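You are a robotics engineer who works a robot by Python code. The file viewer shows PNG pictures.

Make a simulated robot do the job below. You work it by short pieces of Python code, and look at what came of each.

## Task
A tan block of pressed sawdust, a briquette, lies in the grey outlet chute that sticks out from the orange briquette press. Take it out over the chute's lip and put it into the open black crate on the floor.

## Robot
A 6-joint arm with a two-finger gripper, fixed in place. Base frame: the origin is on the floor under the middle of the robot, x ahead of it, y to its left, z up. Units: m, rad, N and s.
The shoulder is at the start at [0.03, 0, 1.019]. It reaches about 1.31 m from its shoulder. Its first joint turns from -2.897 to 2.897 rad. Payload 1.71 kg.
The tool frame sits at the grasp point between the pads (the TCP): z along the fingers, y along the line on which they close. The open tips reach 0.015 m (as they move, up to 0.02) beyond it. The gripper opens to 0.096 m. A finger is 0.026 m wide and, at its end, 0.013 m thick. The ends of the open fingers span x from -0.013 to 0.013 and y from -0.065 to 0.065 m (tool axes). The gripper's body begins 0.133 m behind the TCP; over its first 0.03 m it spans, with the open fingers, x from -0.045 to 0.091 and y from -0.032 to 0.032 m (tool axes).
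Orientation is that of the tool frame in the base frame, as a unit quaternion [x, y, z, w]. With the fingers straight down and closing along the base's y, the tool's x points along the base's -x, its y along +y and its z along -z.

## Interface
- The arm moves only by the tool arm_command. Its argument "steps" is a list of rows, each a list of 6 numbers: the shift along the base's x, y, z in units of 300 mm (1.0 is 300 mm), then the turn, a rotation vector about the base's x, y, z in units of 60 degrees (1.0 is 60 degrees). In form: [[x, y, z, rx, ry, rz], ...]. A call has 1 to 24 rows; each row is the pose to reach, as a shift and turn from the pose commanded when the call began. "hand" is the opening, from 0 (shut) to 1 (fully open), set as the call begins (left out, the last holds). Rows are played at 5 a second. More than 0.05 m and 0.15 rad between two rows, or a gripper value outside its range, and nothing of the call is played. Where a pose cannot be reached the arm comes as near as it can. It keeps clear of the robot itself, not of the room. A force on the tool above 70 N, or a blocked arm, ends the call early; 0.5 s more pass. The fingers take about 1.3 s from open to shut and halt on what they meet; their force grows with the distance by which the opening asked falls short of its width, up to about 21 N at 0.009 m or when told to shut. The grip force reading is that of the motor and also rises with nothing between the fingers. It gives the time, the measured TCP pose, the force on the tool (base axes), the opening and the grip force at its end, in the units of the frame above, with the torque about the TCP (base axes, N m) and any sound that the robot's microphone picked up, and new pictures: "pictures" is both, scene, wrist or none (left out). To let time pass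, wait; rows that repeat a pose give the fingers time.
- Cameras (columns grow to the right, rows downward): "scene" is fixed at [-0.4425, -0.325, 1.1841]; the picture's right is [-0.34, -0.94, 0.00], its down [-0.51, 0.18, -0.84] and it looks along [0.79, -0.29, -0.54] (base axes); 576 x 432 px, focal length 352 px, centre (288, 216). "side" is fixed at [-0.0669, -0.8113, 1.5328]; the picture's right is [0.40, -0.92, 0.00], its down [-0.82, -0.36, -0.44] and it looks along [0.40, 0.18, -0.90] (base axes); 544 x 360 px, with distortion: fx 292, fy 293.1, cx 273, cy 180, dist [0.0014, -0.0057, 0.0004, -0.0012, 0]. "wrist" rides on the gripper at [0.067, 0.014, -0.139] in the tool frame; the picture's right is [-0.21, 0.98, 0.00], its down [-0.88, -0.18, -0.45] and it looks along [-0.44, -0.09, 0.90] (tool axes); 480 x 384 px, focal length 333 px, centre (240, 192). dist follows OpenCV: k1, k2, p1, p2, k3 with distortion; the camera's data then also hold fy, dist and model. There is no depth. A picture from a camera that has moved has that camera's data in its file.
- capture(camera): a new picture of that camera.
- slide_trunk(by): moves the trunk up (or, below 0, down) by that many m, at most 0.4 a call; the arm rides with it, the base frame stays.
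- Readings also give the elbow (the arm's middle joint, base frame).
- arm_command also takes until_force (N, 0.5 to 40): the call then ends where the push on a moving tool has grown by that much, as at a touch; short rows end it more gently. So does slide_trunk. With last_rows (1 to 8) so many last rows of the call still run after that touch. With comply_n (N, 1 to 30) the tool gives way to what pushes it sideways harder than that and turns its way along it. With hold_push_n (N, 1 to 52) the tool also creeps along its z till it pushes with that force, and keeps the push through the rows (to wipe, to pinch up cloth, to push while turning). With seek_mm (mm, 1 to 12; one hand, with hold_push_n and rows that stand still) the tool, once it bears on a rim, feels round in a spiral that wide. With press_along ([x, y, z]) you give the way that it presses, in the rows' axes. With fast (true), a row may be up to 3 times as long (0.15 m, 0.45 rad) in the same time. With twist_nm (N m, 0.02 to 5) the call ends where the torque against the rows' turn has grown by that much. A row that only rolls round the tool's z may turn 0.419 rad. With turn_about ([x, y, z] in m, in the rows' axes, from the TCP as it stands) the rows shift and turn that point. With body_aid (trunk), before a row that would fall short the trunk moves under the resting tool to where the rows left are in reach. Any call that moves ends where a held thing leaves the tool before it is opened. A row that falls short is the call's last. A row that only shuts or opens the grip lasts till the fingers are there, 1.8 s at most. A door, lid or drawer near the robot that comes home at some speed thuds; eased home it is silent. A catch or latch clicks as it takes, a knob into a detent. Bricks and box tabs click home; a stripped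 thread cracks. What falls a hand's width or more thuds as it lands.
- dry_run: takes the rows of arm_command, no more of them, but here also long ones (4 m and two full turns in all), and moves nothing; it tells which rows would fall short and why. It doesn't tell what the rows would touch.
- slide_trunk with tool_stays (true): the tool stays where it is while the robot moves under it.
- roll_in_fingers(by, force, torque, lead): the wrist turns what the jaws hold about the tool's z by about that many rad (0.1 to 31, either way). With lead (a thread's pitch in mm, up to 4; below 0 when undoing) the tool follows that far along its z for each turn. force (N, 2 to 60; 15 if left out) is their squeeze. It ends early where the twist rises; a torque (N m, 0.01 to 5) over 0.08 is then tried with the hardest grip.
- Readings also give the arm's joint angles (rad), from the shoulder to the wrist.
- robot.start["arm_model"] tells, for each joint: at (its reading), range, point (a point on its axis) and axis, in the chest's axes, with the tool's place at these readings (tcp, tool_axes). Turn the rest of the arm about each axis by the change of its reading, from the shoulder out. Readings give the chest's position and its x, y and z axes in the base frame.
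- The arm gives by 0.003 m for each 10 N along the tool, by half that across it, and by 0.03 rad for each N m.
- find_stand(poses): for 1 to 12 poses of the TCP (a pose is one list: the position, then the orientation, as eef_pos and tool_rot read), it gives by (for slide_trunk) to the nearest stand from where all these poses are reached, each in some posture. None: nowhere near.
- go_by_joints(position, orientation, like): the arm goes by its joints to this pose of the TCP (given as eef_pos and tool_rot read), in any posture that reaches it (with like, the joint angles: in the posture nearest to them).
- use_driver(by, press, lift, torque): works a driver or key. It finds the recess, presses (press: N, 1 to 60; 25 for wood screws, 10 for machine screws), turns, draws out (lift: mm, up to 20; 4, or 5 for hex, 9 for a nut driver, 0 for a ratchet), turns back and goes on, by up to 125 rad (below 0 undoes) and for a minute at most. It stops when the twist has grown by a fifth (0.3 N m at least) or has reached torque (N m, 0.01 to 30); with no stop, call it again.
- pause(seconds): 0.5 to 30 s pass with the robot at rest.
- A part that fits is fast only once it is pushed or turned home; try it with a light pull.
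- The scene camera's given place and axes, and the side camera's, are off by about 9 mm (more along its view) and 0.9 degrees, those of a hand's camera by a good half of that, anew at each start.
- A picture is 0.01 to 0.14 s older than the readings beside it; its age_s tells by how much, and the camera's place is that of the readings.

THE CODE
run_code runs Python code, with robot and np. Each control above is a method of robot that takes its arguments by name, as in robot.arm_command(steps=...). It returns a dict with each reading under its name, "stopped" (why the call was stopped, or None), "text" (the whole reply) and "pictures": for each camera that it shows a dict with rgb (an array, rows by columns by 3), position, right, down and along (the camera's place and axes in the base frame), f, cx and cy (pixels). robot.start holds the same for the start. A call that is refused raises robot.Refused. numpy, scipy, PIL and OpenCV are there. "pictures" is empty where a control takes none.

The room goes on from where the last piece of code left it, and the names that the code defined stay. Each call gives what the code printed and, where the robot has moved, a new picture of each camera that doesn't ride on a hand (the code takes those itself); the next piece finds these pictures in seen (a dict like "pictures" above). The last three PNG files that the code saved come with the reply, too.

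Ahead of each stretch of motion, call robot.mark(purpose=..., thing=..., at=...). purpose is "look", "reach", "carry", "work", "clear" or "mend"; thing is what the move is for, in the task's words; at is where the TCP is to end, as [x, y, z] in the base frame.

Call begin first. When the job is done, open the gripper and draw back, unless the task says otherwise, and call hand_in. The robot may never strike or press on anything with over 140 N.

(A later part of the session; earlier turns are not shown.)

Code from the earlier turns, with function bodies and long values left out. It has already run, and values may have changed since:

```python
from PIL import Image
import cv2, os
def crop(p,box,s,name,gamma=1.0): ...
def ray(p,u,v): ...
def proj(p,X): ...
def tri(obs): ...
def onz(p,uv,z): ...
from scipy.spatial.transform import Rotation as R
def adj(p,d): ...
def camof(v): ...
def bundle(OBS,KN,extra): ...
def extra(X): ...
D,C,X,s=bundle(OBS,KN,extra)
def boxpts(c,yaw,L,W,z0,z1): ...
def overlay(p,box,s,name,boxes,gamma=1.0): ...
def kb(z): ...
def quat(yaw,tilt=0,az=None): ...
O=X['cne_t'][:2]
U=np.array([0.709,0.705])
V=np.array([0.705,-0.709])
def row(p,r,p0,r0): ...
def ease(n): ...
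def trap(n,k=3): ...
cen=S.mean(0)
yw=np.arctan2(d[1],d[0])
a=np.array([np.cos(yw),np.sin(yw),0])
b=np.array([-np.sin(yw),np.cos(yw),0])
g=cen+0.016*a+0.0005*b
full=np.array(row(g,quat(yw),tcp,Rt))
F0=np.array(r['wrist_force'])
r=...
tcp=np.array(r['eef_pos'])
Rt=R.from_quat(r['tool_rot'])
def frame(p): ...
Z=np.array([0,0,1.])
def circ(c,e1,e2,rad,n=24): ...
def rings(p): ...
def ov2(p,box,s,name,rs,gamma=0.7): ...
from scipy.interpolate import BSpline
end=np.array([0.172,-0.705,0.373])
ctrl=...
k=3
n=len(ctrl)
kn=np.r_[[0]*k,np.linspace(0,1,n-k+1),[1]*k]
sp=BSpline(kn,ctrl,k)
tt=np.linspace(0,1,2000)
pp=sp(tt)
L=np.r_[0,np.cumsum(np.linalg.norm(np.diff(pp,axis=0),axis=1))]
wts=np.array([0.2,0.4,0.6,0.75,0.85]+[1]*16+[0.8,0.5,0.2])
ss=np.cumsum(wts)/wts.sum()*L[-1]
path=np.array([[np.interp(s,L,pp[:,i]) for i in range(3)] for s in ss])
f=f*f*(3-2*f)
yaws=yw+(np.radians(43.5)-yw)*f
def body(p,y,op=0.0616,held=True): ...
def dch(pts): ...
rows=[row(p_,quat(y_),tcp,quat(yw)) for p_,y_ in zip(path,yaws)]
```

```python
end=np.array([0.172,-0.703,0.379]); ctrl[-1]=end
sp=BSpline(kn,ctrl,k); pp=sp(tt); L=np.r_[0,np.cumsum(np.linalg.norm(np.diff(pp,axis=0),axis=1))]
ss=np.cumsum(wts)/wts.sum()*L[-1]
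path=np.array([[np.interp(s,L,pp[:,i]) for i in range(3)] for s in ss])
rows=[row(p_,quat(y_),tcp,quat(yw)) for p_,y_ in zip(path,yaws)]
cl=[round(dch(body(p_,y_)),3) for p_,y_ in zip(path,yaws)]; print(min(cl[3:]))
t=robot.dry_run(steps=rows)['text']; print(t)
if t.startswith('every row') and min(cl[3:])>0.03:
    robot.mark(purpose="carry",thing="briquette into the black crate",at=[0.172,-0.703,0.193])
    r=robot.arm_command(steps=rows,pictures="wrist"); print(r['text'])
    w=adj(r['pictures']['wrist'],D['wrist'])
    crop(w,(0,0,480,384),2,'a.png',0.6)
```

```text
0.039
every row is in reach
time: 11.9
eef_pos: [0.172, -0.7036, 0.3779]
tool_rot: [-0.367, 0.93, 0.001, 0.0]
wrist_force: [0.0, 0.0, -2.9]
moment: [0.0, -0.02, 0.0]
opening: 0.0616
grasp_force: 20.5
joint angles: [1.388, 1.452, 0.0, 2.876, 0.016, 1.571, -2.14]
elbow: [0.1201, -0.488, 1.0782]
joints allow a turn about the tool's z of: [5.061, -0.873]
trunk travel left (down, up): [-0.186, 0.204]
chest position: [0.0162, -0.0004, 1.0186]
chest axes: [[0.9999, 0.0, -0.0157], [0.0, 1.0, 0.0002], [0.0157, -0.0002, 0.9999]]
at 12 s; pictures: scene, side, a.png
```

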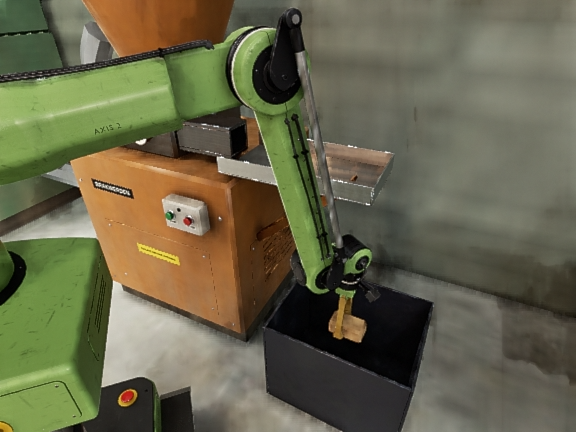

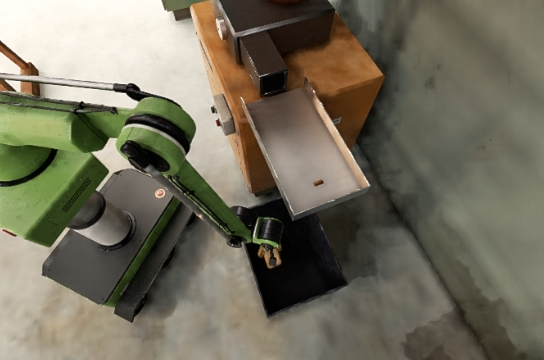

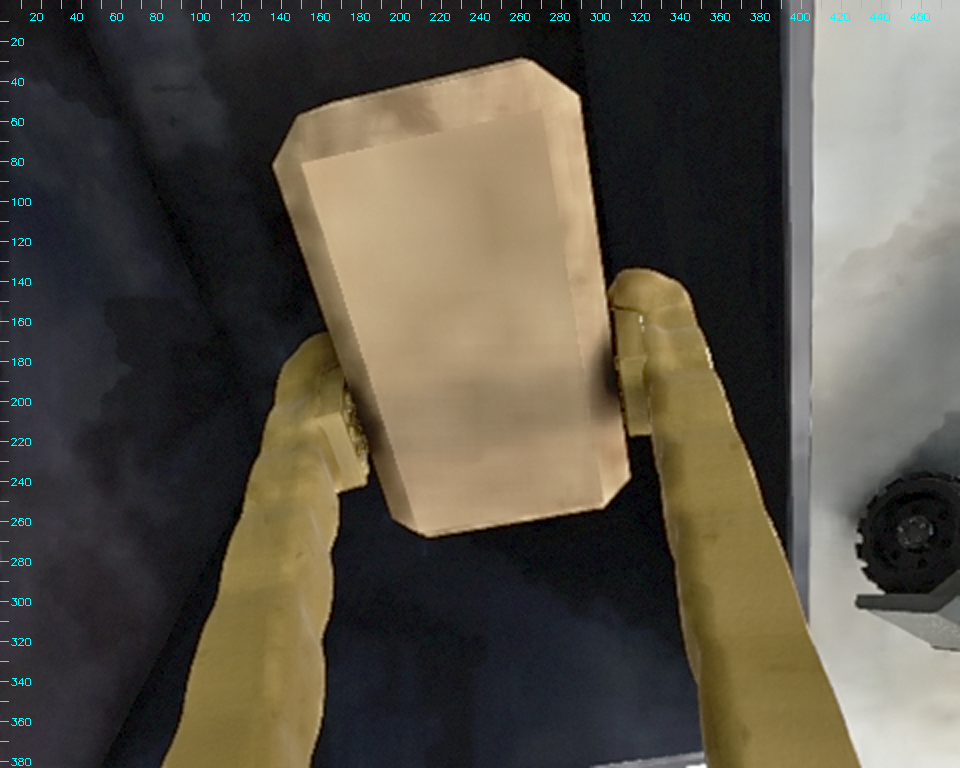

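```python
tcp=np.array(r['eef_pos']);Rt=R.from_quat(r['tool_rot'])
e=[Rt.inv().apply(onz(w,uv,0.337)-tcp) for uv in [(391,10),(393,120),(395,250),(320,380)]]
print(np.array(e))
if min(x[1] for x in e[:3])>0.07:
    r=robot.slide_trunk(by=-0.186); print(r['text'])
    w=adj(robot.capture(camera='wrist')['pictures']['wrist'],D['wrist'])
    crop(w,(0,0,480,384),2,'a.png',0.6)
```

```text
[[ 0.0613  0.0835  0.041 ]
 [ 0.0075  0.0841  0.0411]
 [-0.0809  0.0847  0.0411]
 [-0.2037  0.0226  0.0411]]
time: 14.8
eef_pos: [0.1712, -0.7046, 0.1929]
tool_rot: [-0.37, 0.929, 0.002, 0.001]
wrist_force: [0.3, -0.3, -2.2]
moment: [0.03, -0.02, -0.01]
opening: 0.0616
grasp_force: 20.2
joint angles: [1.382, 1.447, 0.0, 2.873, 0.017, 1.571, -2.136]
elbow: [0.1244, -0.4864, 0.8957]
trunk travel left (down, up): [0.0, 0.39]
chest position: [0.0128, -0.0009, 0.8309]
chest axes: [[0.9999, 0.0, -0.0155], [0.0, 1.0, 0.0003], [0.0155, -0.0003, 0.9999]]
at 15 s; pictures: scene, side, a.png
```

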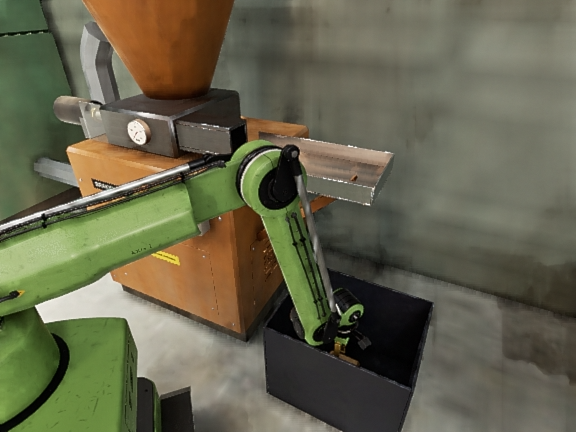

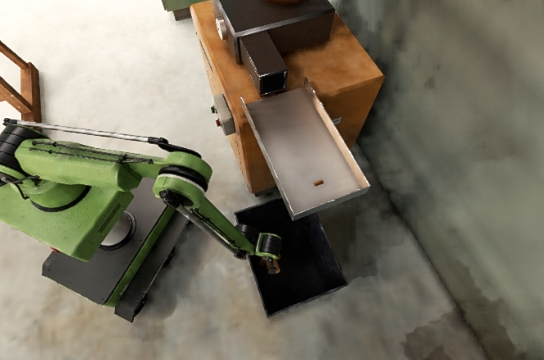

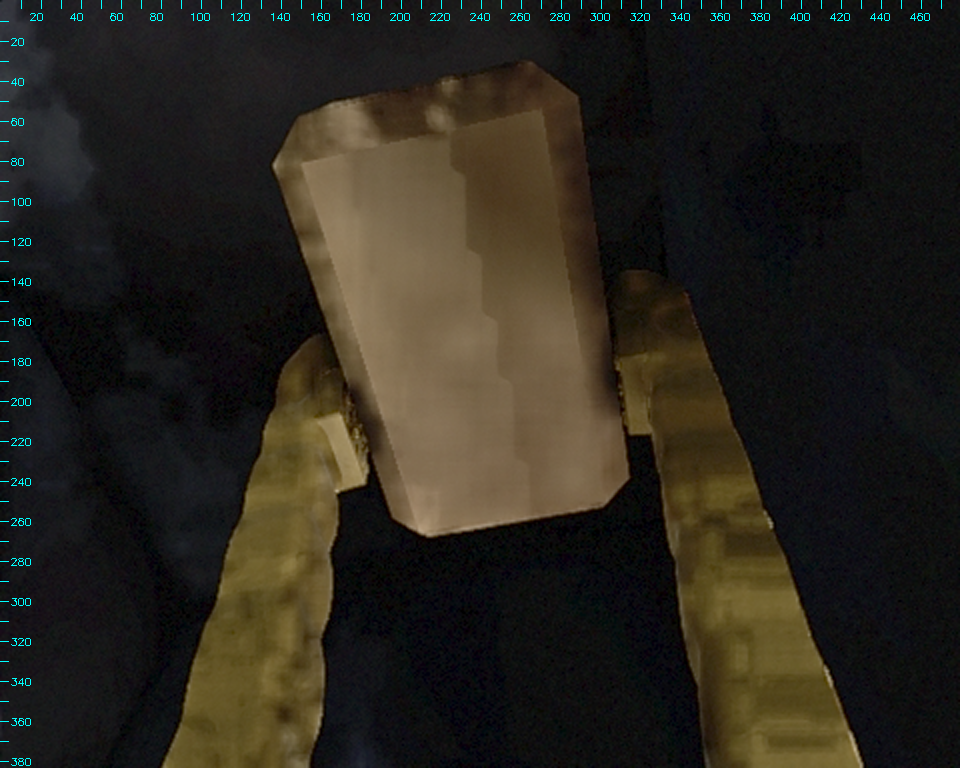

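```python
robot.mark(purpose="clear",thing="briquette in the black crate",at=[0.171,-0.705,0.193])
r=robot.arm_command(steps=[[0]*6],hand=1.0,pictures="wrist"); print(r['text'])
w=adj(robot.capture(camera='wrist')['pictures']['wrist'],D['wrist'])
overlay(w,(0,0,480,384),2,'a.png',[],0.5)
```

```text
time: 16.3
eef_pos: [0.1721, -0.7042, 0.1918]
tool_rot: [-0.37, 0.929, 0.002, 0.001]
wrist_force: [-0.1, 0.2, 0.3]
mean force: [-0.04, 0.09, -0.56]
moment: [-0.05, 0.0, 0.03]
opening: 0.0956
grasp_force: 0.0
joint angles: [1.382, 1.449, 0.0, 2.873, 0.016, 1.571, -2.135]
elbow: [0.1242, -0.4882, 0.8925]
joints allow a turn about the tool's z of: [5.061, -0.873]
trunk travel left (down, up): [0.0, 0.39]
chest position: [0.0128, -0.0009, 0.8308]
chest axes: [[0.9999, 0.0, -0.0156], [0.0, 1.0, 0.0002], [0.0156, -0.0002, 0.9999]]
at 16 s; pictures: scene, side, a.png
```

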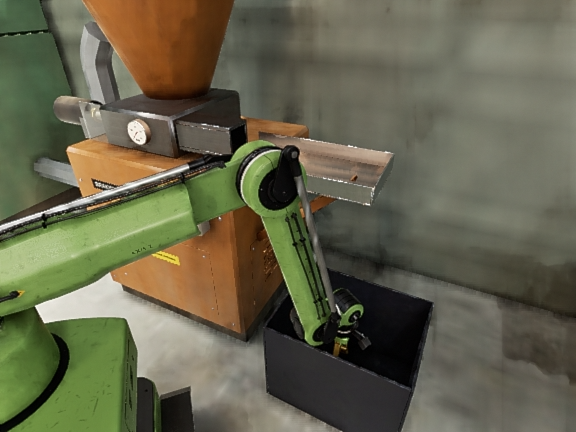

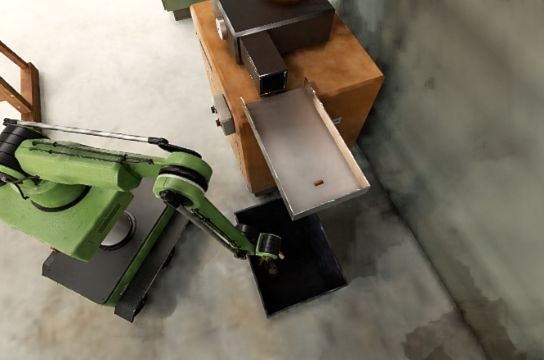

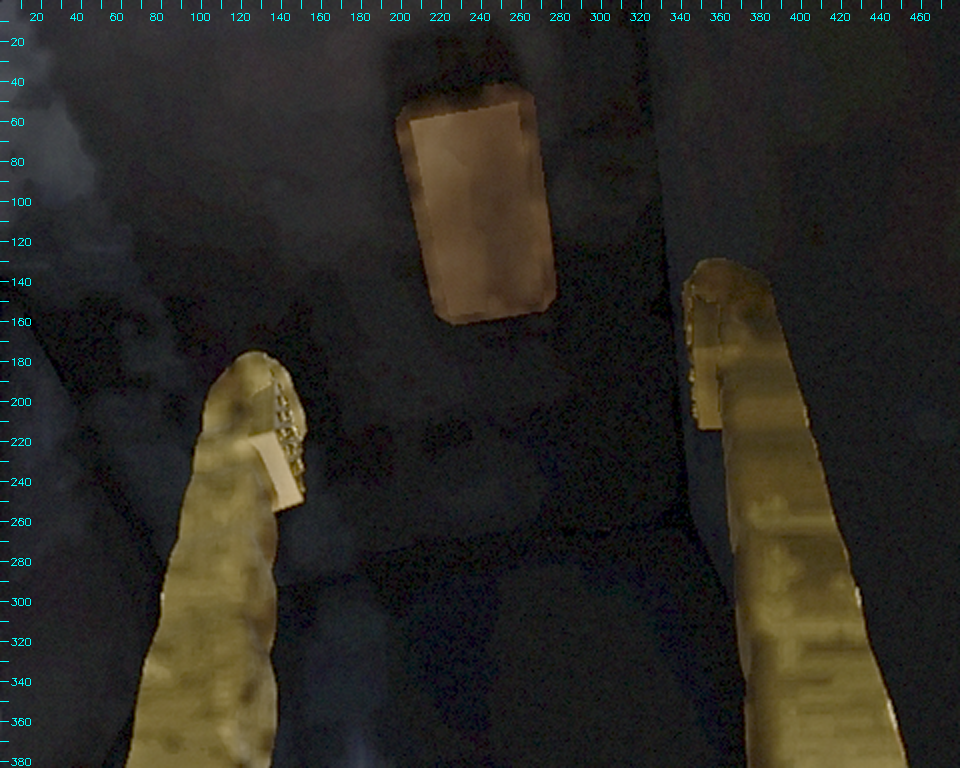

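```python
tcp=np.array(r['eef_pos']);Rt=R.from_quat(r['tool_rot']); y_=np.radians(43.5)
end=np.array([0.07,-0.74,0.50])
ctrl=np.array([tcp,tcp+[0,-0.005,0.10],[0.15,-0.735,0.38],[0.09,-0.745,0.43],end])
n=len(ctrl); kn=np.r_[[0]*3,np.linspace(0,1,n-2),[1]*3]
pp=BSpline(kn,ctrl,3)(tt); L=np.r_[0,np.cumsum(np.linalg.norm(np.diff(pp,axis=0),axis=1))]
ss=trap(11)*L[-1]
path=np.array([[np.interp(s,L,pp[:,i]) for i in range(3)] for s in ss])
cl=[round(dch(body(p_,y_,0.096,False)),3) for p_ in path]
wall=[(round(p_[2],3),round(0.084-0.065-Rt.inv().apply(p_-tcp)[1],3)) for p_ in path]
print(cl,wall,np.diff(ss).max())
rows=[row(p_,Rt,tcp,Rt) for p_ in path]
t=robot.dry_run(steps=rows)['text']; print(t)
if t.startswith('every row') and min(cl)>0.04 and all(g_>0.015 for z_,g_ in wall if z_<0.38):
    robot.mark(purpose="clear",thing="black crate",at=end.tolist())
    r=robot.arm_command(steps=rows,pictures="wrist"); print(r['text'])
    w=adj(robot.capture(camera='wrist')['pictures']['wrist'],D['wrist'])
    overlay(w,(0,0,480,384),2,'a.png',[],0.5)
    for c in('scene','side'): C[c]['rgb']=robot.capture(camera=c)['pictures'][c]['rgb']
    overlay(C['side'],(220,150,380,330),5,'b.png',[kb(0.0)],0.5)
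```

```text
[np.float64(0.246), np.float64(0.226), np.float64(0.197), np.float64(0.157), np.float64(0.117), np.float64(0.083), np.float64(0.058), np.float64(0.054), np.float64(0.065), np.float64(0.072), np.float64(0.075)] [(np.float64(0.202), np.float64(0.019)), (np.float64(0.223), np.float64(0.02)), (np.float64(0.254), np.float64(0.021)), (np.float64(0.296), np.float64(0.022)), (np.float64(0.336), np.float64(0.021)), (np.float64(0.373), np.float64(0.016)), (np.float64(0.407), np.float64(0.005)), (np.float64(0.442), np.float64(-0.009)), (np.float64(0.47), np.float64(-0.018)), (np.float64(0.49), np.float64(-0.024)), (np.float64(0.5), np.float64(-0.026))] 0.04190198114568419
every row is in reach
time: 18.9
eef_pos: [0.0692, -0.7396, 0.5019]
tool_rot: [-0.367, 0.93, 0.002, 0.001]
wrist_force: [0.2, -1.4, -0.6]
moment: [-0.02, -0.03, 0.03]
opening: 0.0956
grasp_force: 0.0
joint angles: [1.534, 0.899, 0.0, 2.566, 0.017, 1.573, -2.286]
elbow: [0.0442, -0.3926, 1.1425]
joints allow a turn about the tool's z of: [5.236, -0.698]
trunk travel left (down, up): [0.0, 0.39]
chest position: [0.0127, -0.0009, 0.8308]
chest axes: [[0.9999, 0.0, -0.0154], [0.0, 1.0, 0.0002], [0.0154, -0.0002, 0.9999]]
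at 19 s; pictures: scene, side, a.png, b.png
```

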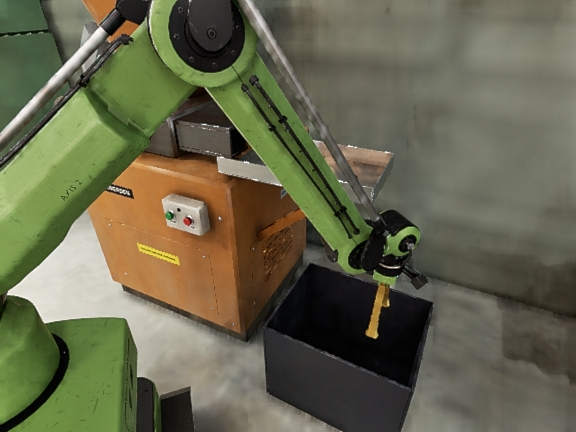

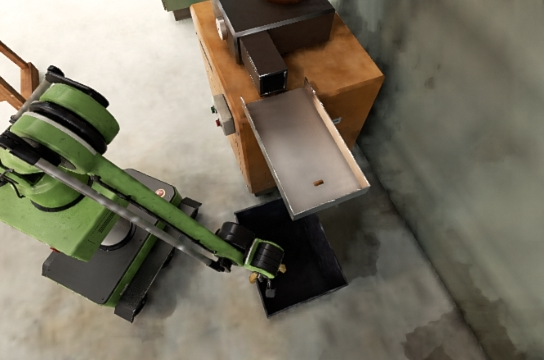

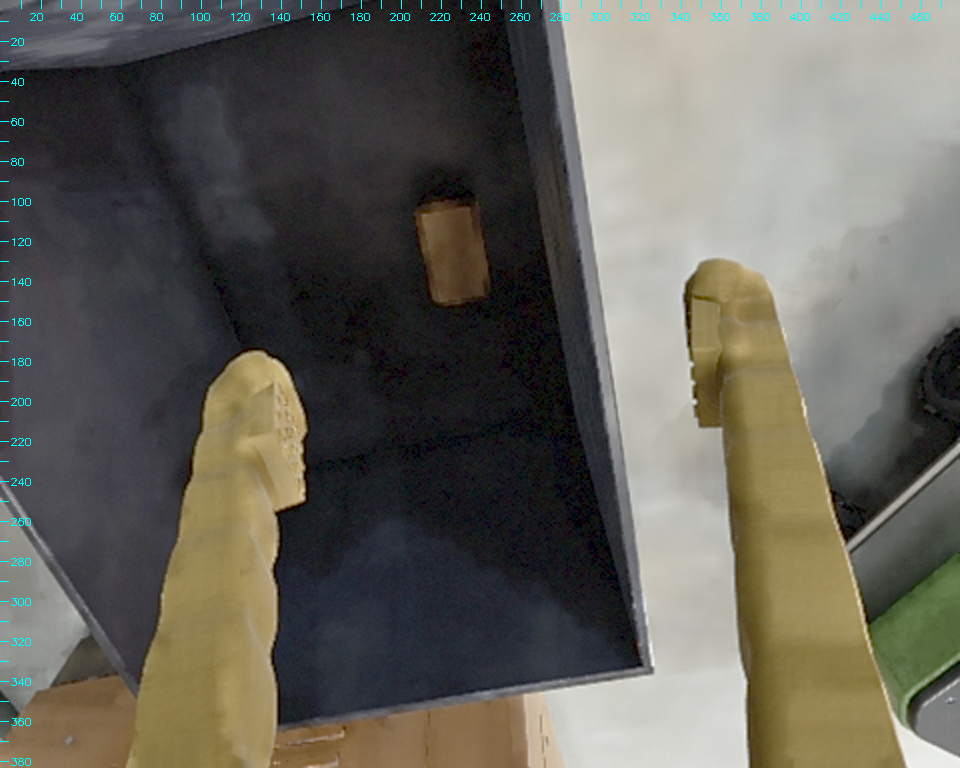

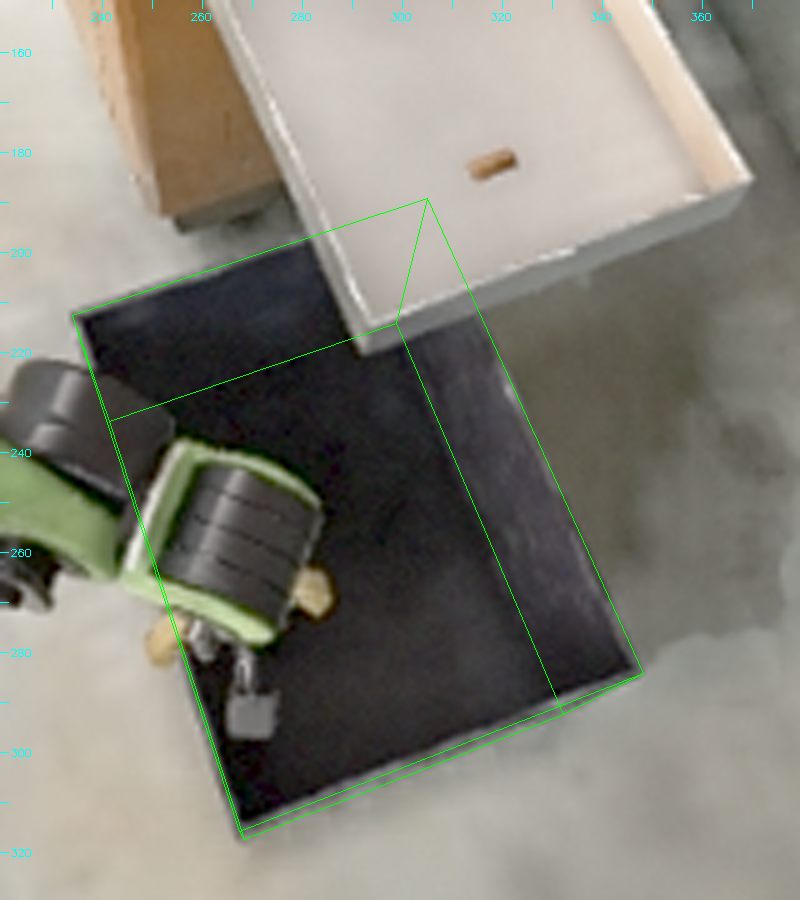

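Request:
hand_in()

```text
Handed in.
```

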